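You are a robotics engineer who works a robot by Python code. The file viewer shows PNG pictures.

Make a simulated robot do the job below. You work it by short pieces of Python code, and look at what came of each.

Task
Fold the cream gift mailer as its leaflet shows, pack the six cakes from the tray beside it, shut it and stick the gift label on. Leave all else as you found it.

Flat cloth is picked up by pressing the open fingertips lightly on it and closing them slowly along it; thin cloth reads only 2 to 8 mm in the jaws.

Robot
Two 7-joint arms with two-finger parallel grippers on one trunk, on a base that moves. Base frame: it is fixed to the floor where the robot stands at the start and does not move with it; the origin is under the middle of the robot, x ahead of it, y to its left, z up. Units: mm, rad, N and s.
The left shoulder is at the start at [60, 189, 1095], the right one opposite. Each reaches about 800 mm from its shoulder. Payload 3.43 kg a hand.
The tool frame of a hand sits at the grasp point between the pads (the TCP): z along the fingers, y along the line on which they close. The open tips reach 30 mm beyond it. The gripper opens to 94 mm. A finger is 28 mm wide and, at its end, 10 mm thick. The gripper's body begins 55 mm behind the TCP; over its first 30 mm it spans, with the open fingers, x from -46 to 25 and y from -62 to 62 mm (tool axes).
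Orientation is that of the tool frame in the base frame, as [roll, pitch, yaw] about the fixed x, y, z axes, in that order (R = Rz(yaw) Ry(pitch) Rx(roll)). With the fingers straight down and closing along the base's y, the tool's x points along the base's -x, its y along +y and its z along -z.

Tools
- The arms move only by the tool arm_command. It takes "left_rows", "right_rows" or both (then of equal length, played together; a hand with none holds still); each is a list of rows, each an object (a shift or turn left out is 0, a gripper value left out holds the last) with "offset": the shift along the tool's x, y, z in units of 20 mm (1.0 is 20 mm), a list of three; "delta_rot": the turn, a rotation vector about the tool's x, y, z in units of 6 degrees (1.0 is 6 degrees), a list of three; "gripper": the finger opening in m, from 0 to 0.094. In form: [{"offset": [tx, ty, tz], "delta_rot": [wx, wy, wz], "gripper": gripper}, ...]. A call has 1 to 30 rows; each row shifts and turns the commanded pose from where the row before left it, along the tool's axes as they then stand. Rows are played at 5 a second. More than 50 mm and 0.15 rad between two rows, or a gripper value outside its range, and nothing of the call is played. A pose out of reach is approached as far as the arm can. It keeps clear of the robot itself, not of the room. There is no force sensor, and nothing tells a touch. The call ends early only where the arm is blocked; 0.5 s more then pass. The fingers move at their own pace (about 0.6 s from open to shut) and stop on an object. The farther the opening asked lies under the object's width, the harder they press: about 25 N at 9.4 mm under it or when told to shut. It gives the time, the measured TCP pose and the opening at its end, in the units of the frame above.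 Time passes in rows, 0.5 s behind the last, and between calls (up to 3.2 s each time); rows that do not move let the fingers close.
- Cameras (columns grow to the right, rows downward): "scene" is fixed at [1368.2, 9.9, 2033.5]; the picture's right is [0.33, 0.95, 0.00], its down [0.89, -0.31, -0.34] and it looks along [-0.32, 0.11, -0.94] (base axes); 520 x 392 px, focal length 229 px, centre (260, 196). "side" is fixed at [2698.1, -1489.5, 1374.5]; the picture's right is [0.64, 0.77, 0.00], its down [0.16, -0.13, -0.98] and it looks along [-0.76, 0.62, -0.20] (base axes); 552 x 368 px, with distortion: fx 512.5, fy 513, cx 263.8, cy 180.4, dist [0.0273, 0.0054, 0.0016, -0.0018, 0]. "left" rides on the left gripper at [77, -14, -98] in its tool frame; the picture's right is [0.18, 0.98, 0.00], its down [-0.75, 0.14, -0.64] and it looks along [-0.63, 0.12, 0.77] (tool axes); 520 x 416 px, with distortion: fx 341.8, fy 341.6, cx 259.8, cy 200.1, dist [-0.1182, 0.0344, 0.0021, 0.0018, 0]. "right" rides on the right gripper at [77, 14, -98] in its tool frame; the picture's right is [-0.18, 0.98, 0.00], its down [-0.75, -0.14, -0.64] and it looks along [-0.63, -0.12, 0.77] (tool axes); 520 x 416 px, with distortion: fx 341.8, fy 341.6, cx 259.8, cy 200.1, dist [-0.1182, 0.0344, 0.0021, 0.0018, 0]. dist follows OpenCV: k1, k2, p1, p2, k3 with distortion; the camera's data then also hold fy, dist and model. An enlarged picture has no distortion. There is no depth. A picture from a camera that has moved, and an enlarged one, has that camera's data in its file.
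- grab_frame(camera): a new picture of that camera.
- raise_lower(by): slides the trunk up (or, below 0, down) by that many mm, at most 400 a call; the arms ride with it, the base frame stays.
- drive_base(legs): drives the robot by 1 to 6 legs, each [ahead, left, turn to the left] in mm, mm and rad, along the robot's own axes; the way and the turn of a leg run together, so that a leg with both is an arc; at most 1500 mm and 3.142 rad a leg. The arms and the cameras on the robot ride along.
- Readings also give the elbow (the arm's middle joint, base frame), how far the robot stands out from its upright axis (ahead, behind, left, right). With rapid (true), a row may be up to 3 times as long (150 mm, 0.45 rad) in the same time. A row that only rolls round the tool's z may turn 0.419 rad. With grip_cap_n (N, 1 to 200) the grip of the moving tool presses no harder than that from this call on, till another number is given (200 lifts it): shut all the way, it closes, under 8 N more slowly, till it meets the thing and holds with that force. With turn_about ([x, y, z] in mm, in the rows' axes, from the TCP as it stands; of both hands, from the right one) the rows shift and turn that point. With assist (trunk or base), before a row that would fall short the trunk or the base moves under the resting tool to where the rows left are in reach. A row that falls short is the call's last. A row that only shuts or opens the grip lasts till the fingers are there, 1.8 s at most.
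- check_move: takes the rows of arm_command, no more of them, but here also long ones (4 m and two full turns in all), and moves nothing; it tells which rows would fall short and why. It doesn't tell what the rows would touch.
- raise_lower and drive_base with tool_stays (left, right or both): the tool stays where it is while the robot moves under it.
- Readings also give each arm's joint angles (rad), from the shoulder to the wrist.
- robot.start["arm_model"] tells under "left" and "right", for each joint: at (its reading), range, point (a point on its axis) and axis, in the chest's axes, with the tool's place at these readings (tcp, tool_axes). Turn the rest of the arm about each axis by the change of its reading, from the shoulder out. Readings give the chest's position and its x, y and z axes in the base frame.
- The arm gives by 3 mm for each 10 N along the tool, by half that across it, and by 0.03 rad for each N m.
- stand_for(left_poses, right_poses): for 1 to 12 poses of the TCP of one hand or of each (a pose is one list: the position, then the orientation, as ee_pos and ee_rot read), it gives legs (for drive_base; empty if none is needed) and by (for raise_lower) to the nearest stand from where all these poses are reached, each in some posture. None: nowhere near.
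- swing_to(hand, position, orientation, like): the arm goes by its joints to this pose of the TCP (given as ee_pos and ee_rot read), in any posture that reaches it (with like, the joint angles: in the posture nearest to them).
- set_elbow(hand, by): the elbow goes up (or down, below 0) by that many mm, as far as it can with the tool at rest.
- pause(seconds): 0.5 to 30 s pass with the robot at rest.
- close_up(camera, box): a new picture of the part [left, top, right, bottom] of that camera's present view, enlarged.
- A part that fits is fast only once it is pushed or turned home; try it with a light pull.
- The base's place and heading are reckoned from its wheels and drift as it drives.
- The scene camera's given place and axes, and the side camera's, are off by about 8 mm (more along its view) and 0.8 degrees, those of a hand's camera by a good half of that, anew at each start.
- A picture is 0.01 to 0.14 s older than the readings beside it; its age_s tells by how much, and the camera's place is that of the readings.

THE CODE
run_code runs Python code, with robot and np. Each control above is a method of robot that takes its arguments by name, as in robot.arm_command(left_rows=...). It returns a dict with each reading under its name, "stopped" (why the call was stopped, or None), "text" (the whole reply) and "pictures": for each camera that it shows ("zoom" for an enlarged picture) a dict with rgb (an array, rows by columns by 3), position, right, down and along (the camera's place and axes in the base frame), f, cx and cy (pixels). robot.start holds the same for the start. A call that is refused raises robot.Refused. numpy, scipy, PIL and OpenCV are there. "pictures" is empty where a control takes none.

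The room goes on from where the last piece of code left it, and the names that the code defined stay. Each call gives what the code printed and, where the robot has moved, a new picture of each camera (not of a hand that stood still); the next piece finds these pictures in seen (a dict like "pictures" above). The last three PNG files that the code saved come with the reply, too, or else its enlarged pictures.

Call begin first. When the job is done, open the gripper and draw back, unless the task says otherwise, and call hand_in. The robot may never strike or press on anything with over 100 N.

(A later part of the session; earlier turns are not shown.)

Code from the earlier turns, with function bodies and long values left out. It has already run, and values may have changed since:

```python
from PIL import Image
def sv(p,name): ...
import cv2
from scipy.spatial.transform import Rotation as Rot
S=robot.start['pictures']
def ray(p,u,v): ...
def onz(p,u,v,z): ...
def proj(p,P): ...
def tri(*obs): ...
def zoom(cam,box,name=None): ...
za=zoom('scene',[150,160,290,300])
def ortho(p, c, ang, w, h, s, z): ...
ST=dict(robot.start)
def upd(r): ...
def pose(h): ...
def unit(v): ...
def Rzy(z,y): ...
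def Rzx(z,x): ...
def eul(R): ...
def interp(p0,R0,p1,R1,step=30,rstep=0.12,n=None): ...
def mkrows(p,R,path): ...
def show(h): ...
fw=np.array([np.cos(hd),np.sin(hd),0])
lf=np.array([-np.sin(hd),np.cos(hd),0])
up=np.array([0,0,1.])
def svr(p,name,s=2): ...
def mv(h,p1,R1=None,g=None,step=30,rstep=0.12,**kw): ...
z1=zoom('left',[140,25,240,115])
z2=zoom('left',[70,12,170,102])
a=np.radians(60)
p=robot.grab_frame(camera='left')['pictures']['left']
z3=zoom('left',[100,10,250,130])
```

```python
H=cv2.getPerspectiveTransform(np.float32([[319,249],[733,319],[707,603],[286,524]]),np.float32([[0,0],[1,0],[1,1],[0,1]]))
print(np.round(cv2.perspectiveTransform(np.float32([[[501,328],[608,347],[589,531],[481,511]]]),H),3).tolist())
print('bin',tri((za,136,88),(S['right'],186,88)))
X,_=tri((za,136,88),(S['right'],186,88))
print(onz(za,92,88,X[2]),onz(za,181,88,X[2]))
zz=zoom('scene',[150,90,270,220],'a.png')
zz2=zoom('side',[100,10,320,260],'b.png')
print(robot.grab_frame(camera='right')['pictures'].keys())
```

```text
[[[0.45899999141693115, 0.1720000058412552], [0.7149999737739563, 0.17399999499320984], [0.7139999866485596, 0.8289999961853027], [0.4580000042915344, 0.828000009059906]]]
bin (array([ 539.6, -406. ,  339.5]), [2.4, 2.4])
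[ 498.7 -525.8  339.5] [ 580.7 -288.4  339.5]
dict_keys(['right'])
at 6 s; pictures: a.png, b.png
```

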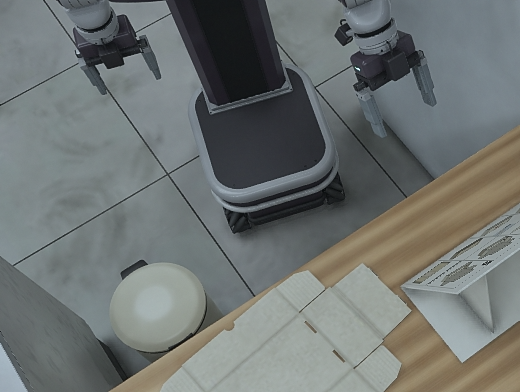

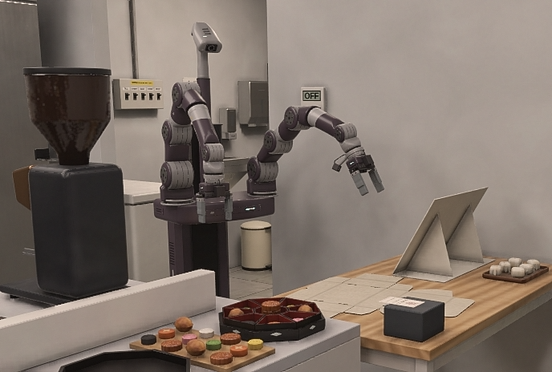

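```python
for z in (60,150,280): print(z,onz(zz,233,233,z),onz(zz,345,197,z),onz(zz,190,115,z),onz(zz,305,72,z),onz(zz,210,112,z),onz(zz,292,88,z))
AM=robot.start['arm_model']
def fk(h,q,pts=False):
    m=AM[h]; T=np.eye(4); P=[]
    for i in range(7):
        a=unit(m['axis'][i]); c=np.array(m['point'][i])
        P.append(T[:3,:3]@c+T[:3,3])
        Ri=Rot.from_rotvec(a*(q[i]-m['at'][i])).as_matrix()
        Ti=np.eye(4);Ti[:3,:3]=Ri;Ti[:3,3]=c-Ri@c
        T=T@Ti
    p=T[:3,:3]@np.array(m['tcp'])+T[:3,3]; R=T[:3,:3]@np.array(m['tool_axes']).T
    C=np.array(ST['chest axes']).T; c=np.array(ST['chest position'])
    if pts: return C@p+c,C@R,[C@x+c for x in P]
    return C@p+c,C@R
print(fk('left',ST['left_joint angles'])[0],ST['left_ee_pos'],eul(fk('left',ST['left_joint angles'])[1]))
DOWN=lambda yaw: Rzy([0,0,-1],[-np.sin(yaw),np.cos(yaw),0])
mv('left',[370,130,1020],DOWN(0))
```

```text
60 [ 237.8 -196.6   60. ] [229.9 177.7  60. ] [-243.2 -225.6   60. ] [-287.   192.3   60. ] [-232.9 -158.7   60. ] [-236.9  131.3   60. ]
150 [ 289.4 -187.2  150. ] [281.8 170.1 150. ] [-169.7 -214.9  150. ] [-211.5  184.   150. ] [-159.9 -151.   150. ] [-163.7  125.8  150. ]
280 [ 363.8 -173.6  280. ] [356.8 159.  280. ] [ -63.6 -199.4  280. ] [-102.5  172.   280. ] [ -54.4 -139.9  280. ] [-58.  117.8 280. ]
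[ 668.5  240.3 1079.6] [671.0, 240.1, 1077.5] [3.1395266973973066, 0.5205984553668479, -2.839599821810691]
left [ 370.   129.2 1018.9] [-3.139, 0.007, -3.139] g 93.9 q [-0.19, 0.091, 0.225, 2.044, 0.0, 0.773, 0.194] t 9.0
at 9 s; pictures: scene, left, side
```

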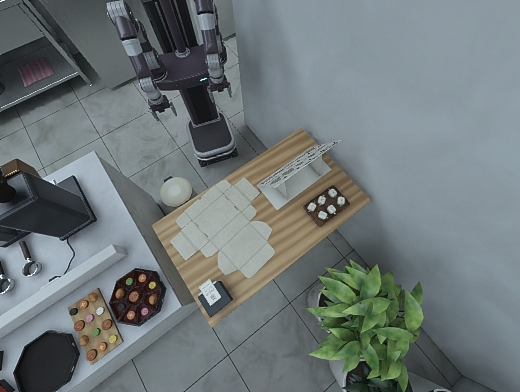

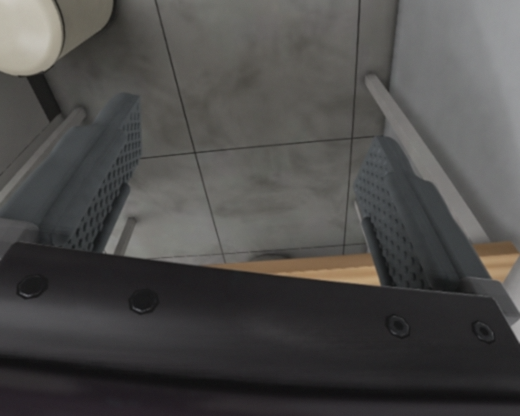

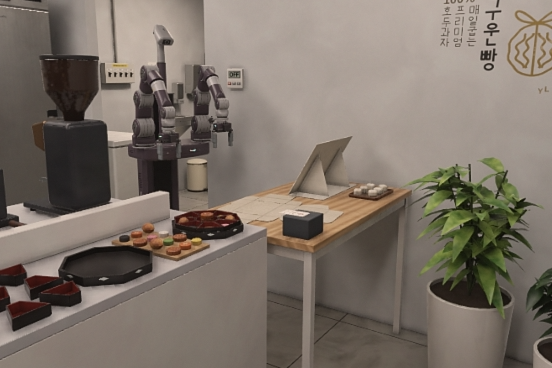

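```python
r=upd(robot.drive_base(legs=[[530,-25,0],[0,0,0.15]])); print(r['text'])
```

```text
t: 12.8
left_ee_pos: [883.7, 153.1, 1018.7]
left_ee_rot: [-3.138, 0.004, -2.991]
left_gripper_width: 93.9
left_joint angles: [-0.188, 0.094, 0.225, 2.042, 0.002, 0.775, 0.188]
left_elbow: [665.4, 161.8, 1392.6]
right_ee_pos: [924.4, -173.7, 983.6]
right_ee_rot: [-3.14, -0.003, -2.992]
right_gripper_width: 94.0
right_joint angles: [0.038, 0.106, 0.29, 2.098, 0.0, 0.649, -0.038]
right_elbow: [732.6, -194.3, 1388.5]
trunk travel left (down, up): [-667.0, 323.0]
robot x, y, heading: [537.9, -26.0, 0.146]
stands out: [416.0, 261.0, 267.0, 267.0]
chest position: [537.9, -29.4, 1093.5]
chest axes: [[0.9889, 0.1489, -0.0007], [-0.1489, 0.9889, 0.0004], [0.0008, -0.0003, 1.0]]
at 13 s; pictures: scene, right, left, side
```

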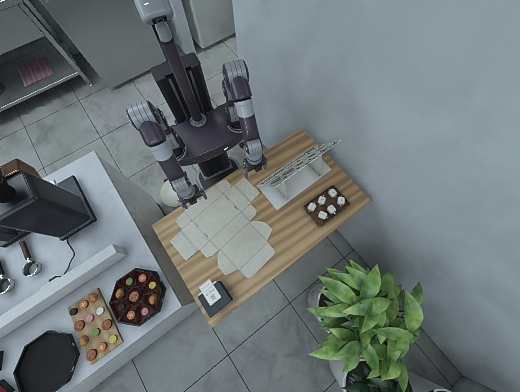

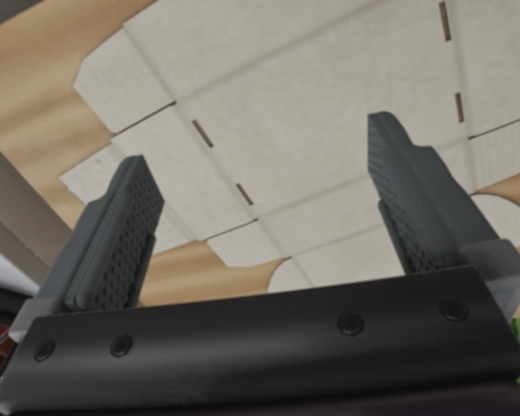

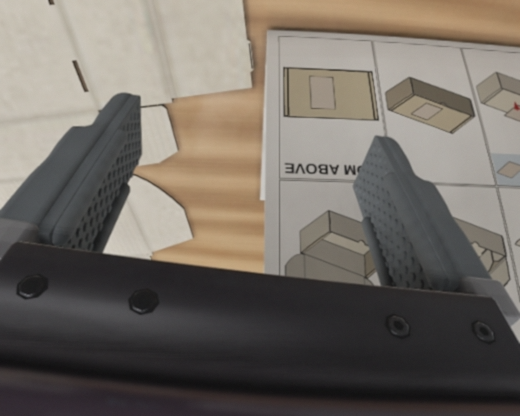

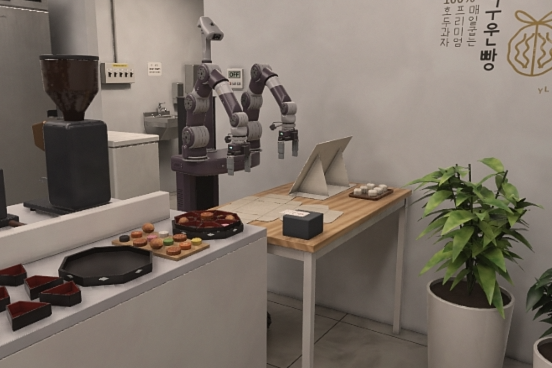

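```python
def grab(c): return robot.grab_frame(camera=c)['pictures'][c]
V=[]
V.append(('right',pose('right'),seen['right'])); V.append(('left',pose('left'),seen['left']))
mv('right',[860,-220,1080],DOWN(0.40))
mv('left',[790,-20,1080],DOWN(0.40))
pr=grab('right'); pl=grab('left')
V.append(('right',pose('right'),pr)); V.append(('left',pose('left'),pl))
Image.fromarray(ortho(pr,[1000,-110],0.44,1000,800,0.7,795)).save('a.png')
Image.fromarray(ortho(pl,[1000,-110],0.44,1000,800,0.7,795)).save('b.png')
```

```text
right [ 859.4 -221.7 1081. ] [3.139, 0.003, -2.742] g 94.0 q [0.206, -0.211, 0.157, 2.238, 0.003, 0.951, -0.457] t 14.4
left [ 789.   -18.6 1081. ] [3.137, 0.003, -2.742] g 93.9 q [-0.85, -0.044, 0.154, 2.063, -0.003, 0.969, 1.103] t 16.4
at 16 s; pictures: scene, right, left, side, a.png, b.png
```

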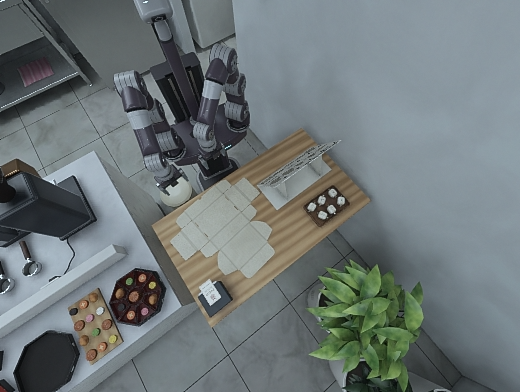

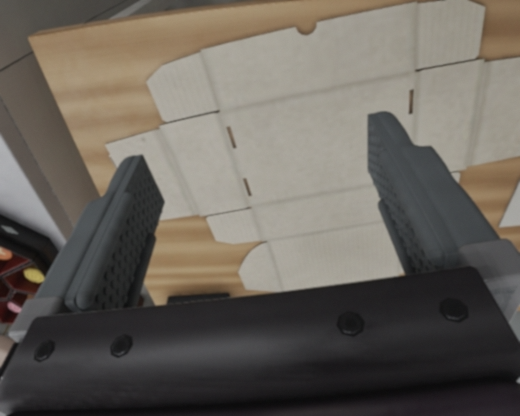

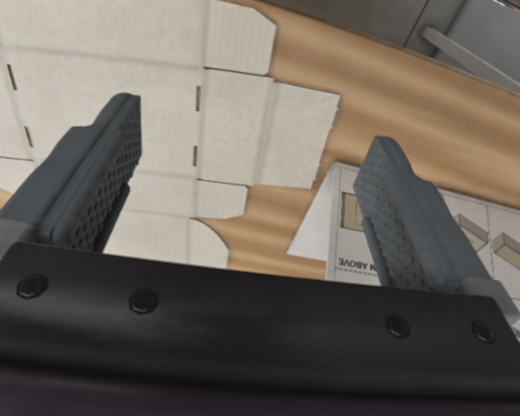

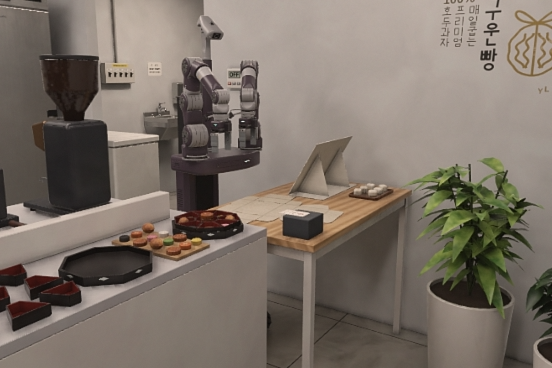

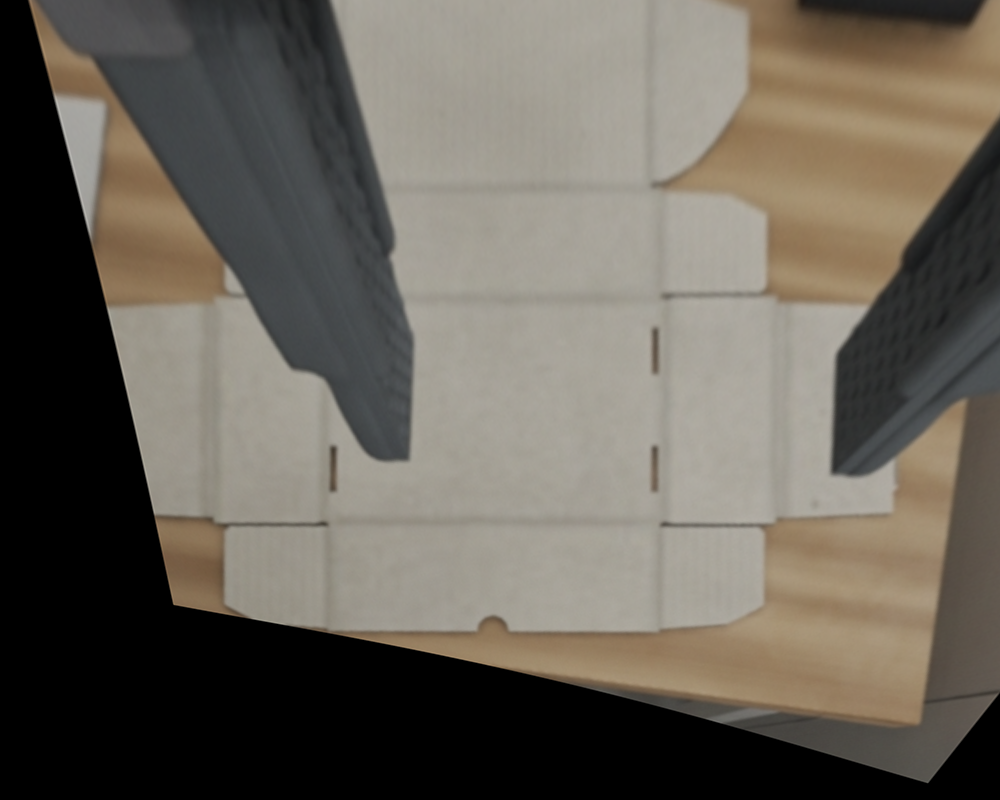

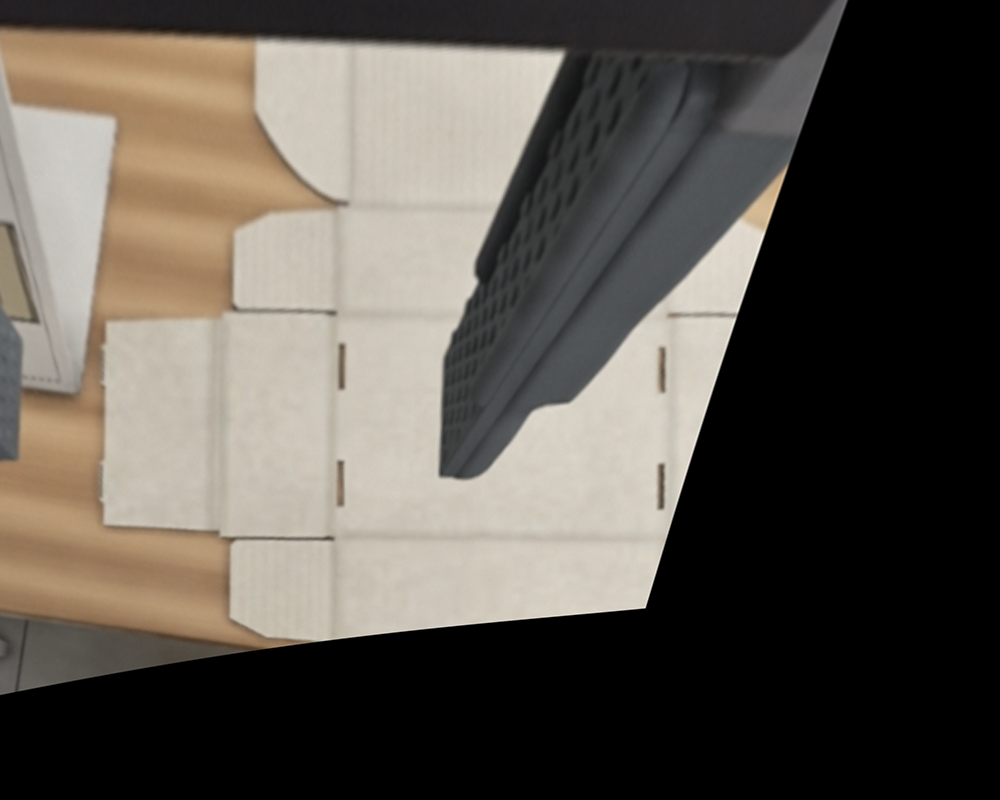

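```python
for i in range(4):
    r=upd(robot.arm_command(right_rows=[{}])); show('right')
for i in range(3):
    r=upd(robot.arm_command(right_rows=[{'offset':[0,0,1]}])); show('right')
    r=upd(robot.arm_command(right_rows=[{'offset':[0,0,-1]}])); show('right')
r=upd(robot.pause(seconds=0.5)); show('right'); print(fk('right',ST['right_joint angles'])[0])
print(type(r['right_ee_pos']),r['right_ee_pos'],r['right_ee_rot'])
```

```text
right [ 858.4 -221.8 1081.6] [3.141, 0.003, -2.742] g 94.0 q [0.204, -0.209, 0.157, 2.238, 0.002, 0.953, -0.456] t 17.3
right [ 858.4 -221.8 1081.6] [3.139, 0.003, -2.742] g 94.0 q [0.204, -0.209, 0.157, 2.238, 0.002, 0.953, -0.456] t 17.6
right [ 858.4 -221.8 1081.6] [3.139, 0.003, -2.742] g 94.0 q [0.206, -0.209, 0.157, 2.238, 0.002, 0.953, -0.456] t 17.9
right [ 858.4 -221.8 1081.6] [3.139, 0.003, -2.742] g 94.0 q [0.206, -0.209, 0.157, 2.238, 0.002, 0.953, -0.456] t 18.2
right [ 861.4 -221.3 1063. ] [3.139, 0.003, -2.742] g 94.0 q [0.206, -0.192, 0.192, 2.258, 0.003, 0.881, -0.456] t 18.9
right [ 858.4 -221.8 1081.3] [3.141, 0.005, -2.742] g 94.0 q [0.208, -0.209, 0.166, 2.243, 0.002, 0.939, -0.457] t 19.5
right [ 859.2 -220.2 1061.5] [3.139, 0.001, -2.742] g 94.0 q [0.206, -0.19, 0.202, 2.267, 0.002, 0.86, -0.456] t 20.1
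right [ 858.3 -221.  1080.9] [3.139, 0.004, -2.744] g 94.0 q [0.211, -0.204, 0.171, 2.25, 0.003, 0.923, -0.461] t 20.9
right [ 857.9 -221.9 1061.5] [3.14, 0.002, -2.743] g 94.0 q [0.209, -0.187, 0.209, 2.276, 0.003, 0.843, -0.461] t 21.5
right [ 858.4 -221.6 1082.5] [-3.141, 0.003, -2.743] g 94.0 q [0.206, -0.202, 0.178, 2.251, 0.002, 0.908, -0.457] t 22.2
right [ 858.6 -221.6 1082.4] [3.14, 0.003, -2.743] g 94.0 q [0.208, -0.201, 0.178, 2.251, 0.002, 0.909, -0.457] t 22.7
[ 858.4 -221.3 1082.7]
<class 'list'> [858.6, -221.6, 1082.4] [3.14, 0.003, -2.743]
at 23 s; pictures: scene, side
```

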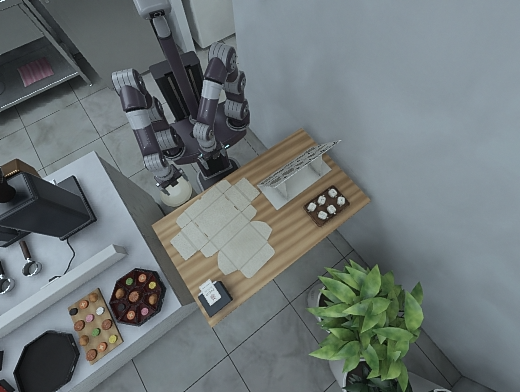

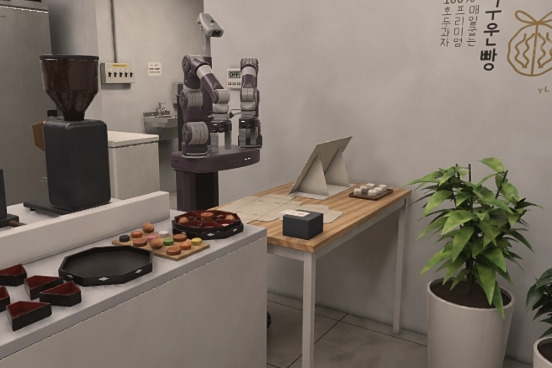

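```python
CMD={}
def sync(h=None):
    for k in ([h] if h else ['left','right']): CMD[k]=pose(k)
sync()
def play(L=None,Rr=None,quiet=False,**kw):
    paths={}
    if L: paths['left']=list(L)
    if Rr: paths['right']=list(Rr)
    n=max(len(v) for v in paths.values())
    for h,v in paths.items():
        while len(v)<n: v.append(v[-1])
    for i in range(0,n,30):
        args={h+'_rows':mkrows(*CMD[h],v[i:i+30]) for h,v in paths.items()}
        r=upd(robot.arm_command(**args,**kw))
        for h,v in paths.items(): CMD[h]=(v[min(i+29,n-1)][0].copy(),v[min(i+29,n-1)][1].copy())
        if r['stopped']:
            print('STOPPED',r['stopped']); print(r['text'][:600])
            for h in paths: sync(h)
            break
    if not quiet:
        for h in paths: err(h)
    return r
def err(h):
    p,R=pose(h); c,C=CMD[h]
    print(h,p,'err',p-c,'rerr',np.round(Rot.from_matrix(R@C.T).as_rotvec(),3).tolist(),'g',ST[h+'_gripper_width'],'q',np.round(ST[h+'_joint angles'],2).tolist(),'t',ST['t'])
def path(h,wps,step=30,rstep=0.12,start=None):
    p,R=start if start else CMD[h]; out=[]
    for w in wps:
        q=p if w[0] is None else np.array(w[0],float); Q=R if len(w)<2 or w[1] is None else w[1]; g=w[2] if len(w)>2 else None
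        out+=[(a,b,g) for a,b in interp(p,R,q,Q,step,rstep)]; p,R=q,Q
    return out
def go(h,wps,step=30,rstep=0.12,hold=0,**kw):
    P=path(h,wps,step,rstep); P+= [P[-1]]*hold
    return play(**{('L' if h=='left' else 'Rr'):P},**kw)
def mv(h,p,R=None,g=None,step=30,rstep=0.12,hold=0,**kw): return go(h,[(p,R,g)],step,rstep,hold,**kw)
def trim(h,k=0.5):
    p,R=pose(h); c,C=CMD[h]
    CMD[h]=(c+k*(p-c),Rot.from_rotvec(k*Rot.from_matrix(R@C.T).as_rotvec()).as_matrix()@C)
def grip(h,g,n=1,**kw): return play(**{('L' if h=='left' else 'Rr'):[(CMD[h][0],CMD[h][1],g)]*n},**kw)
def o2w(u,v,c=[1000,-110],ang=0.44,w=1000,h=800,s=0.7,z=795):
    f=np.array([np.cos(ang),np.sin(ang),0]); l=np.array([-np.sin(ang),np.cos(ang),0])
    return np.array([c[0],c[1],z])+(h/2-v)*s*f+(w/2-u)*s*l
SL=[o2w(337,476),o2w(337,358),o2w(658,478),o2w(658,360)]
def TILT(yaw,a):  # fingers lean forward by a
    f=np.array([np.cos(yaw),np.sin(yaw),0]); return Rzy(f*np.sin(a)-up*np.cos(a),[-np.sin(yaw),np.cos(yaw),0])
OBS=[]
def slotobs(h):
    full=grab(h); out=[]
    for i,X in enumerate(SL):
        u,v=proj(full,X)[0]
        if not(35<u<485 and 30<v<250): continue
        z=robot.close_up(camera=h,box=[int(u-43),int(max(0,v-35)),int(u+43),int(max(0,v-35)+70)] if 43<u<477 else [int(u-35),int(max(0,v-30)),int(u+35),int(max(0,v-30)+60)])['pictures']['zoom']
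        im=ortho(z,X[:2],0.44,200,300,0.25,795)
        g=im.astype(float).mean(2); med=np.median(g[g>0])
        m=((g<0.72*med)&(g>0)).astype(np.uint8)
        n,lab,st,cen=cv2.connectedComponentsWithStats(m)
        for k in range(1,n):
            x,y,w,hh,ar=st[k]
            if 105<hh<150 and w<30 and ar>900:
                Pw=o2w(cen[k][0],cen[k][1],X[:2],0.44,200,300,0.25,795)
                OBS.append(dict(h=h,i=i,pose=pose(h),o=np.array(z['position']),P=Pw,w=ar/hh*0.25,len=hh*0.25)); out.append((i,np.round(Pw[:2],1).tolist(),round(ar/hh*.25,1),hh*.25))
    print(h,out)
slotobs('right'); slotobs('left')
mv('left',[800,130,1050],DOWN(0.15))
for p,yaw,a in [([930,-130,1000],0.44,0),([950,-200,960],1.2,0),([960,-60,960],-0.5,0),([980,-130,1050],0.44,0.25),([1000,-200,900],0.44,0.1),([930,-30,900],0.3,0.1)]:
    mv('right',p,TILT(yaw,a),hold=2); slotobs('right')
```

```text
right [(0, [906.2, -23.4], np.float64(4.7), np.float64(32.5)), (2, [1002.1, -226.6], np.float64(4.7), np.float64(32.5)), (3, [1077.0, -191.6], np.float64(4.7), np.float64(32.75))]
left [(0, [899.9, -32.7], np.float64(4.8), np.float64(32.5)), (1, [974.2, 1.4], np.float64(4.9), np.float64(32.0))]
left [ 798.3  129.6 1049.1] err [-1.7 -0.4 -0.9] rerr [-0.003, -0.004, 0.002] g 93.9 q [-0.3, -0.17, 0.22, 2.3, 0.0, 0.79, 0.3] t 25.0
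right [ 928.7 -127.4 1002.1] err [-1.3  2.6  2.1] rerr [-0.001, 0.002, -0.002] g 94.0 q [-0.1, 0.13, 0.26, 2.05, 0.0, 0.7, -0.18] t 26.7
right [(0, [905.6, -24.7], np.float64(4.8), np.float64(32.5)), (2, [1002.3, -229.5], np.float64(4.8), np.float64(32.75)), (3, [1077.8, -194.3], np.float64(4.8), np.float64(33.0))]
right [ 951.7 -197.8  960.3] err [1.7 2.2 0.3] rerr [0.004, 0.0, -0.0] g 94.0 q [0.12, 0.23, 0.32, 2.01, 0.01, 0.58, -1.18] t 28.5
right [(1, [977.8, 20.9], np.float64(4.7), np.float64(33.25)), (2, [998.6, -222.3], np.float64(4.9), np.float64(33.25))]
right [958.8 -58.9 960.8] err [-1.2  1.1  0.8] rerr [-0.006, -0.003, -0.002] g 94.0 q [-0.27, 0.33, 0.3, 1.86, -0.01, 0.66, 0.93] t 32.7
right [(3, [1076.3, -207.0], np.float64(4.9), np.float64(33.25))]
right [ 978.5 -127.3 1048.8] err [-1.5  2.7 -1.2] rerr [0.004, -0.002, 0.004] g 94.0 q [-0.03, 0.04, 0.25, 2.0, 0.12, 0.61, -0.35] t 35.2
right [(3, [1077.0, -195.7], np.float64(4.8), np.float64(33.0))]
right [ 999.8 -201.4  900. ] err [-0.2 -1.4  0. ] rerr [0.004, 0.001, 0.002] g 94.0 q [0.16, 0.4, 0.42, 1.85, 0.12, 0.39, -0.56] t 37.5
right [(2, [999.0, -228.7], np.float64(5.0), np.float64(33.5)), (3, [1075.9, -193.0], np.float64(4.9), np.float64(33.75))]
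right [928.5 -29.9 900.7] err [-1.5  0.1  0.7] rerr [-0.005, 0.003, 0.003] g 94.0 q [-0.4, 0.34, 0.44, 1.93, -0.08, 0.33, 0.32] t 39.5
right [(1, [984.0, 6.2], np.float64(5.0), np.float64(33.25)), (3, [1083.0, -204.5], np.float64(4.9), np.float64(33.5))]
at 40 s; pictures: scene, right, left, side, 084_zoom.png, 087_zoom.png, 088_zoom.png
```

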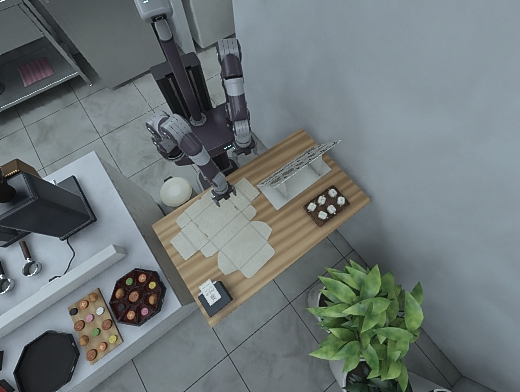

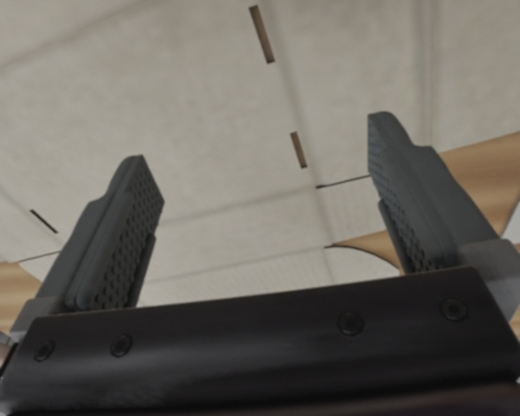

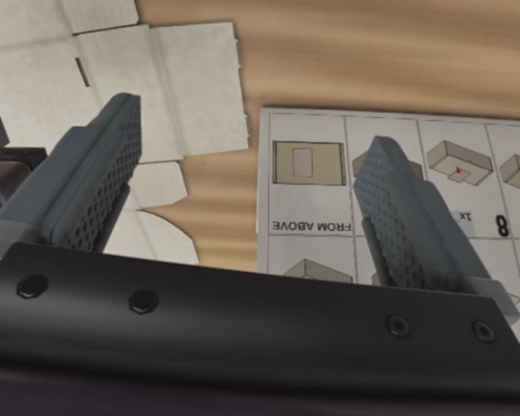

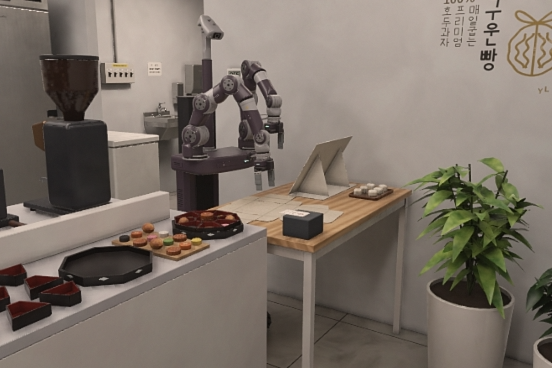

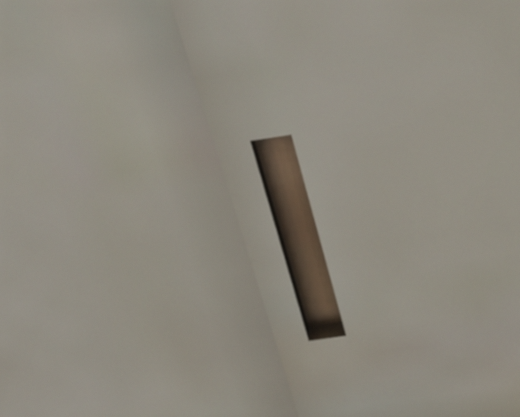

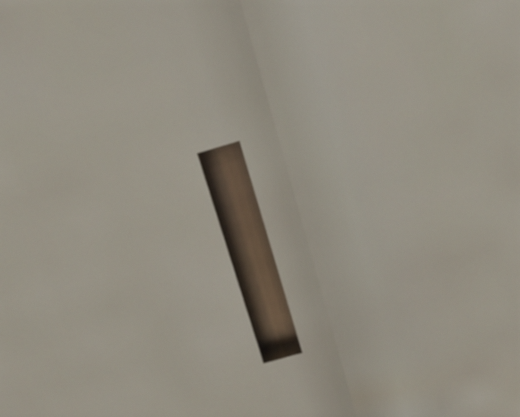

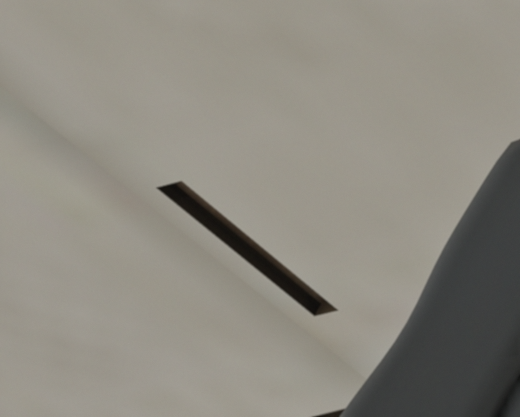

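```python
for p,yaw,a in [([930,-170,900],0.44,0.0),([900,-100,900],0.0,0.0),([900,-140,950],0.44,0.0),([900,-250,1000],0.6,0.0)]:
    mv('right',p,TILT(yaw,a),hold=2,quiet=True); slotobs('right')
mv('right',[850,-330,1000],DOWN(0.3))
for p,yaw,a in [([880,-50,1000],0.3,0),([880,-40,960],-0.5,0),([900,-100,960],1.0,0),([930,-90,1050],0.2,0.25),([930,0,900],0.3,0.1),([900,-30,900],0.0,0.0),([900,-110,940],0.1,0.0),([850,-30,950],0.3,0.0)]:
    mv('left',p,TILT(yaw,a),hold=2,quiet=True); slotobs('left')
from scipy.optimize import least_squares
def resid(x):
    res=[]
    z=x[12]; Ps=x[13:].reshape(4,2)
    for o in OBS:
        k=0 if o['h']=='left' else 6
        p,R=o['pose']; oo=o['o']+R@x[k:k+3]
        d=R@Rot.from_rotvec(x[k+3:k+6]).as_matrix()@R.T@unit(o['P']-o['o'])
        Q=oo+d*(z-oo[2])/d[2]
        res+=list(Q[:2]-Ps[o['i']])
    res+=list(x[0:3]/4)+list(x[6:9]/4)+list(x[3:6]/0.008)+list(x[9:12]/0.008)
    return np.array(res)
x0=np.r_[np.zeros(12),800,np.array(SL)[:,:2].ravel()]
sol=least_squares(resid,x0,x_scale=np.r_[[1]*3,[.003]*3,[1]*3,[.003]*3,[1]*9]); x=sol.x
print(x[0:3],np.round(x[3:6],4).tolist(),x[6:9],np.round(x[9:12],4).tolist(),x[12],x[13:].reshape(4,2)); print(sol.fun)
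cov=np.linalg.inv(sol.jac.T@sol.jac); print(np.round(np.sqrt(np.diag(cov)),3).tolist())
```

```text
right [(0, [905.4, -22.8], np.float64(5.0), np.float64(33.0)), (2, [1002.9, -229.1], np.float64(4.4), np.float64(33.25)), (3, [1078.6, -193.9], np.float64(4.8), np.float64(33.25))]
right [(0, [908.6, -27.3], np.float64(4.8), np.float64(33.25))]
right []
right [(0, [905.0, -20.0], np.float64(4.7), np.float64(32.75)), (2, [1001.4, -224.5], np.float64(5.0), np.float64(32.75)), (3, [1076.8, -189.4], np.float64(4.9), np.float64(32.75))]
right [ 849.5 -329.4  999.6] err [-0.5  0.6 -0.4] rerr [0.002, 0.003, 0.003] g 94.0 q [0.64, -0.06, 0.34, 2.23, 0.0, 0.64, -0.8] t 47.1
left [(0, [899.5, -31.3], np.float64(4.9), np.float64(32.5)), (1, [974.9, 3.1], np.float64(5.0), np.float64(32.5)), (3, [1066.9, -205.6], np.float64(2.2), np.float64(26.75))]
left [(0, [897.7, -29.3], np.float64(4.9), np.float64(32.75)), (1, [973.0, 5.3], np.float64(4.9), np.float64(32.5))]
left [(0, [900.6, -28.9], np.float64(4.8), np.float64(32.75)), (1, [976.0, 5.3], np.float64(4.8), np.float64(32.75))]
left [(1, [970.7, 3.6], np.float64(4.8), np.float64(32.25)), (3, [1063.9, -200.2], np.float64(4.6), np.float64(32.25))]
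left [(1, [974.0, 2.1], np.float64(5.0), np.float64(33.0))]
left [(0, [899.0, -30.8], np.float64(4.9), np.float64(33.25)), (1, [975.3, 4.2], np.float64(5.0), np.float64(33.25))]
left [(0, [897.7, -26.5], np.float64(4.9), np.float64(32.75))]
left [(0, [901.1, -31.3], np.float64(5.0), np.float64(33.0)), (1, [976.7, 3.4], np.float64(5.0), np.float64(32.75))]
[-4.6  2.6  2.4] [0.0003, -0.0035, -0.002] [ 2.8  2.2 -0.3] [-0.0035, 0.0076, 0.0119] 803.6689746261665 [[ 900.   -28.7]
 [ 972.6    4.5]
 [ 990.4 -228.2]
 [1063.2 -195.4]]
[-0.9 -0.2 -0.6 -0.1 -0.6  0.2 -0.5  0.1 -0.7  0.3 -0.4  0.6  0.3  0.4  0.6  0.9  1.1  1.   1.   0.1  1.2 -0.7  0.5  0.6 -0.7 -0.3 -0.3 -0.  -0.2 -0.6 -0.4
 -0.8 -0.1 -1.1 -0.   0.2 -1.   0.1  1.3  0.9 -0.3 -0.5 -0.  -0.3  0.  -0.1  1.  -0.3  1.1 -0.  -0.1 -1.5 -0.  -0.2 -0.4 -0.2 -0.   0.  -0.3  0.  -0.4 -0.7
  0.2  1.4 -0.6 -0.3  0.2 -0.2 -0.1  0.  -0.6  0.7  0.5  0.2  0.4  0.5 -1.2  0.7  0.6  0.7  0.6 -0.1  0.  -0.4 -0.2 -0.4  1.   1.5]
[1.17, 1.197, 1.913, 0.003, 0.003, 0.003, 0.967, 0.985, 2.099, 0.002, 0.002, 0.003, 2.231, 0.597, 0.601, 0.627, 0.624, 0.697, 0.722, 0.69, 0.656]
at 62 s; pictures: scene, right, left, side, 145_zoom.png, 148_zoom.png, 149_zoom.png
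```

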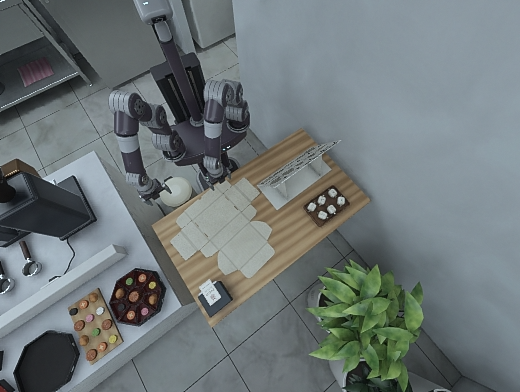

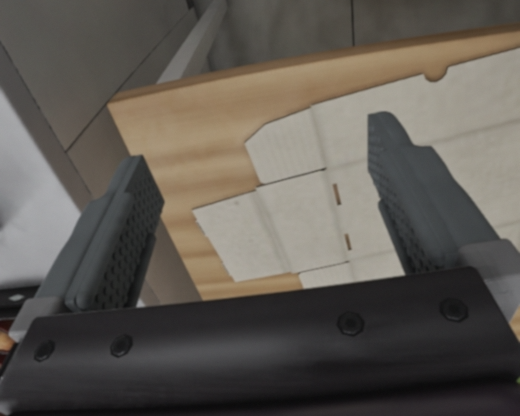

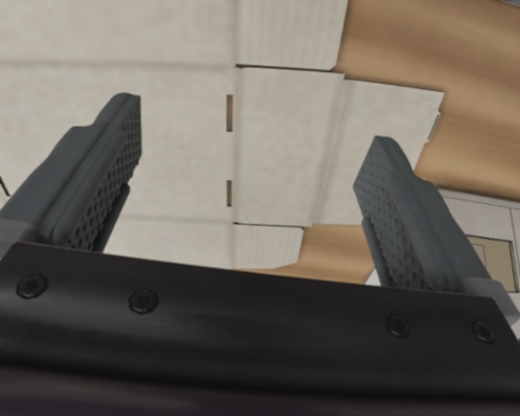

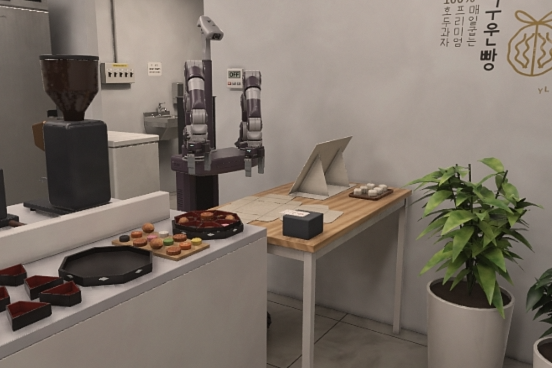

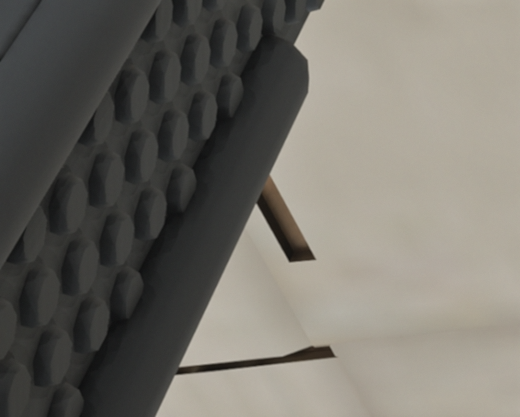

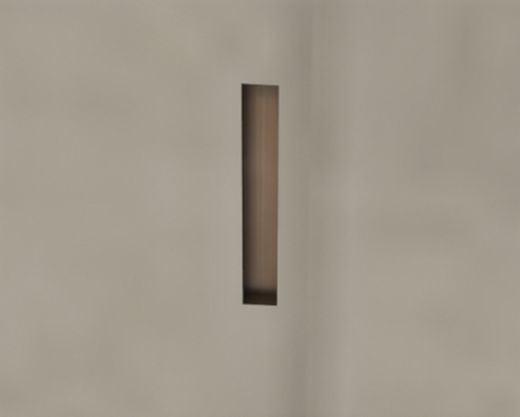

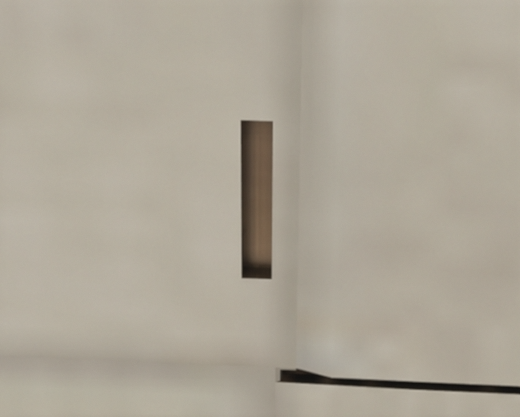

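```python
CAL={'left':(x[0:3].copy(),x[3:6].copy()),'right':(x[6:9].copy(),x[9:12].copy())}
def fix(p,h,R=None):
    p=dict(p)
    if h in('left','right'):
        if R is None: R=pose(h)[1]
        t,w=CAL[h]; M=R@Rot.from_rotvec(w).as_matrix()@R.T; p['position']=np.array(p['position'])+R@t
    elif h in CAL:
        t,w=CAL[h]; M=Rot.from_rotvec(w).as_matrix(); p['position']=np.array(p['position'])+t
    else: return p
    for k in('right','down','along'): p[k]=M@np.array(p[k])
    return p
def grab(c): return fix(robot.grab_frame(camera=c)['pictures'][c],c)
def zoom(cam,box,name=None):
    p=fix(robot.close_up(camera=cam,box=[int(v) for v in box])['pictures']['zoom'],cam)
    if name: sv(p,name)
    return p
BX=dict(o=np.array([981.5,-112.0,800.5]),a=np.radians(24.4))
def BR():
    a=BX['a']; return np.array([[np.sin(a),np.cos(a),0],[-np.cos(a),np.sin(a),0],[0,0,1]])
def W(X,Y=None,Z=None):
    v=np.array(X,float) if Y is None else np.array([X,Y,Z],float)
    return BX['o']+v@BR().T
def B(P): return (np.array(P,float)-BX['o'])@BR()
def Wd(v): return BR()@np.array(v,float)
def top(p,name,cx=0,cy=0,z=3,s=0.6,w=1000,h=800,grid=50):
    c=W(cx,cy,z); im=ortho(p,c[:2],BX['a'],w,h,s,c[2]).copy()
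    if grid:
        ov=im.copy()
        for X in range(-600,601,grid):
            u=int(round(w/2+(X-cx)/s)); v=int(round(h/2-(X-cy)/s))
            cv2.line(ov,(u,0),(u,h),(255,0,0),1); cv2.line(ov,(0,v),(w,v),(255,0,0),1)
            cv2.putText(im,str(X),(u+2,12),0,0.4,(255,255,0),1); cv2.putText(im,str(X),(2,v-2),0,0.4,(255,255,0),1)
        im=cv2.addWeighted(im,0.8,ov,0.2,0)
    if name: Image.fromarray(im).save(name)
    return im
mv('left',[800,130,1050],DOWN(0.15))
mv('right',[1010,-150,1060],TILT(0.42,0.15),hold=2)
pr=grab('right')
top(pr,'a.png',0,150)
top(fix(V[2][2],'right',V[2][1][1]),'b.png',0,0)
top(fix(V[3][2],'left',V[3][1][1]),'c.png',0,0)
```

```text
left [ 799.7  130.5 1050.2] err [-0.3  0.5  0.2] rerr [-0.003, -0.002, 0.001] g 93.9 q [-0.3, -0.2, 0.25, 2.27, 0.0, 0.82, 0.3] t 64.7
right [1008.3 -148.3 1061.8] err [-1.7  1.7  1.8] rerr [0.001, 0.004, 0.001] g 94.0 q [0.02, 0.16, 0.22, 1.78, 0.06, 0.84, -0.33] t 67.2
at 67 s; pictures: scene, right, left, side, a.png, b.png, c.png
```

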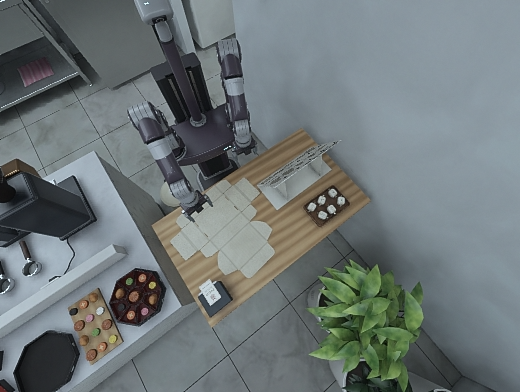

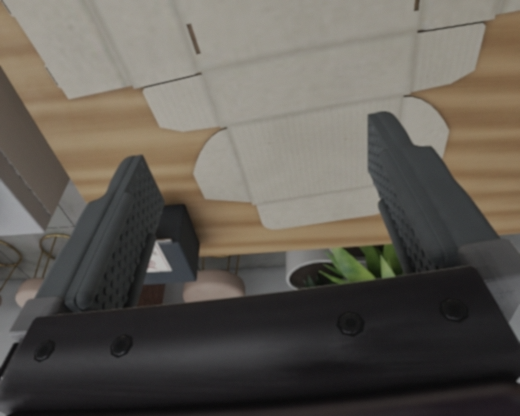

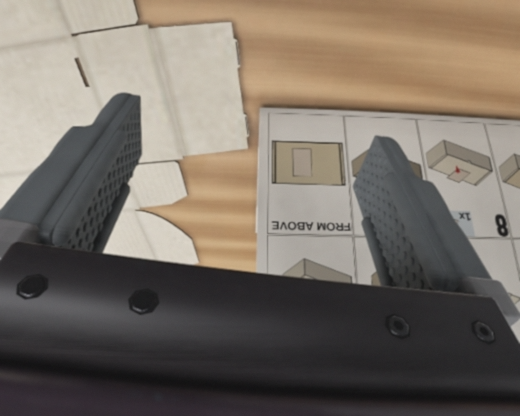

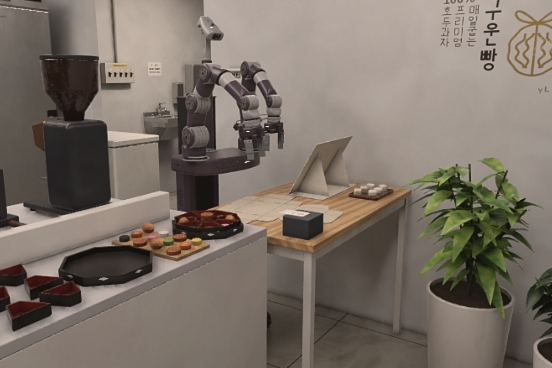

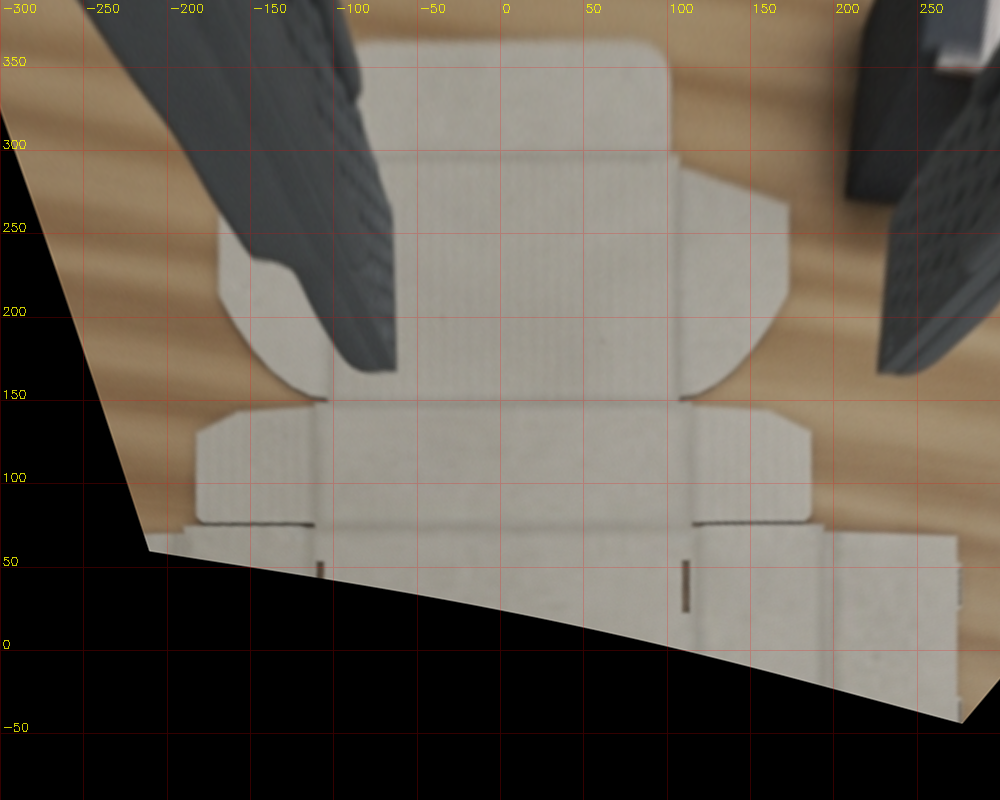

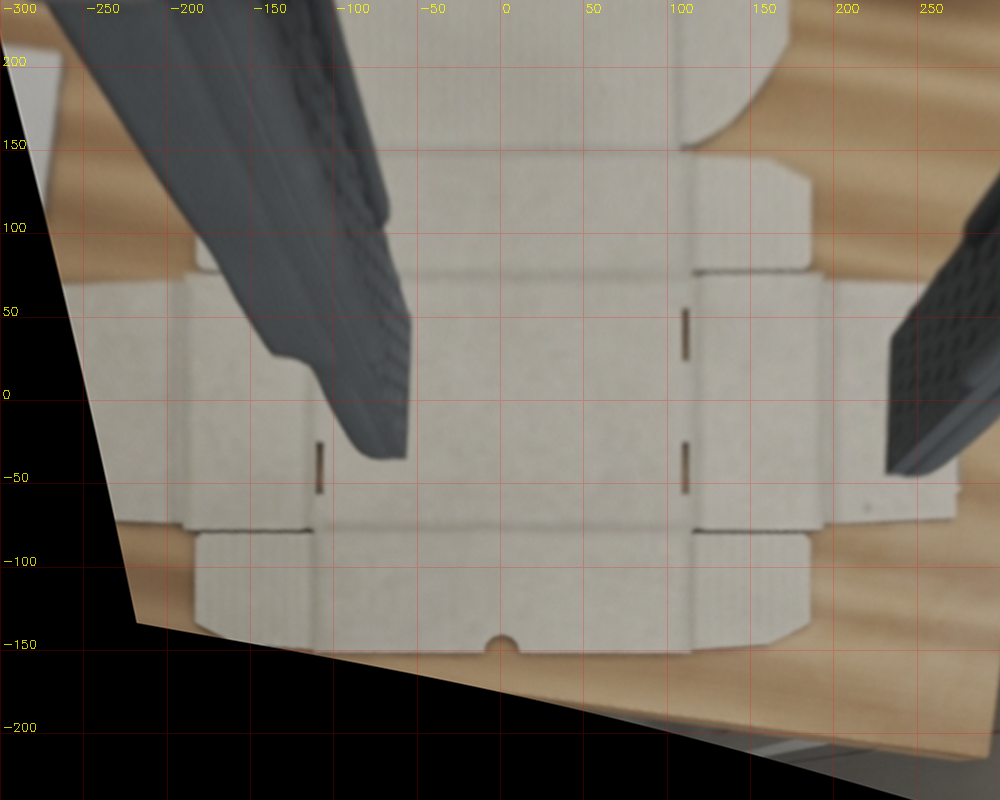

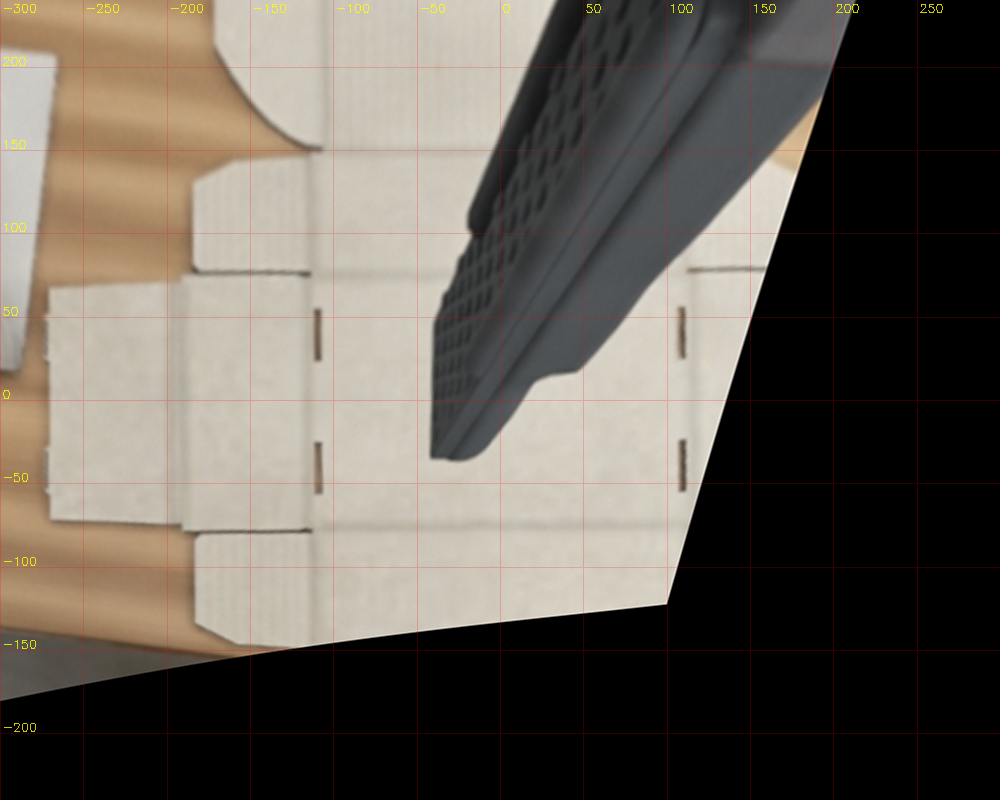

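```python
mv('right',[850,-300,1000],DOWN(0.3))
mv('left',[860,0,960],DOWN(0.15),g=10)
# right camera looks left at the left gripper
mv('right',[880,-230,960],TILT(1.72,0.6),hold=2)
pr=grab('right'); svr(pr,'a.png')
```

```text
right [ 851.2 -299.2  999.3] err [ 1.2  0.8 -0.7] rerr [0.002, -0.002, 0.001] g 94.0 q [0.54, -0.14, 0.38, 2.24, 0.0, 0.66, -0.69] t 69.9
left [859.9   1.5 960.4] err [-0.1  1.5  0.4] rerr [0.001, -0.001, 0.002] g 9.9 q [-0.66, 0.22, 0.36, 1.95, 0.0, 0.61, 0.66] t 71.6
right [ 880.1 -228.   959.1] err [ 0.1  2.  -0.9] rerr [0.001, 0.001, -0.002] g 94.0 q [0.61, 0.11, 0.62, 1.94, 0.61, 0.94, -2.66] t 75.4
at 75 s; pictures: scene, right, left, side, a.png
```

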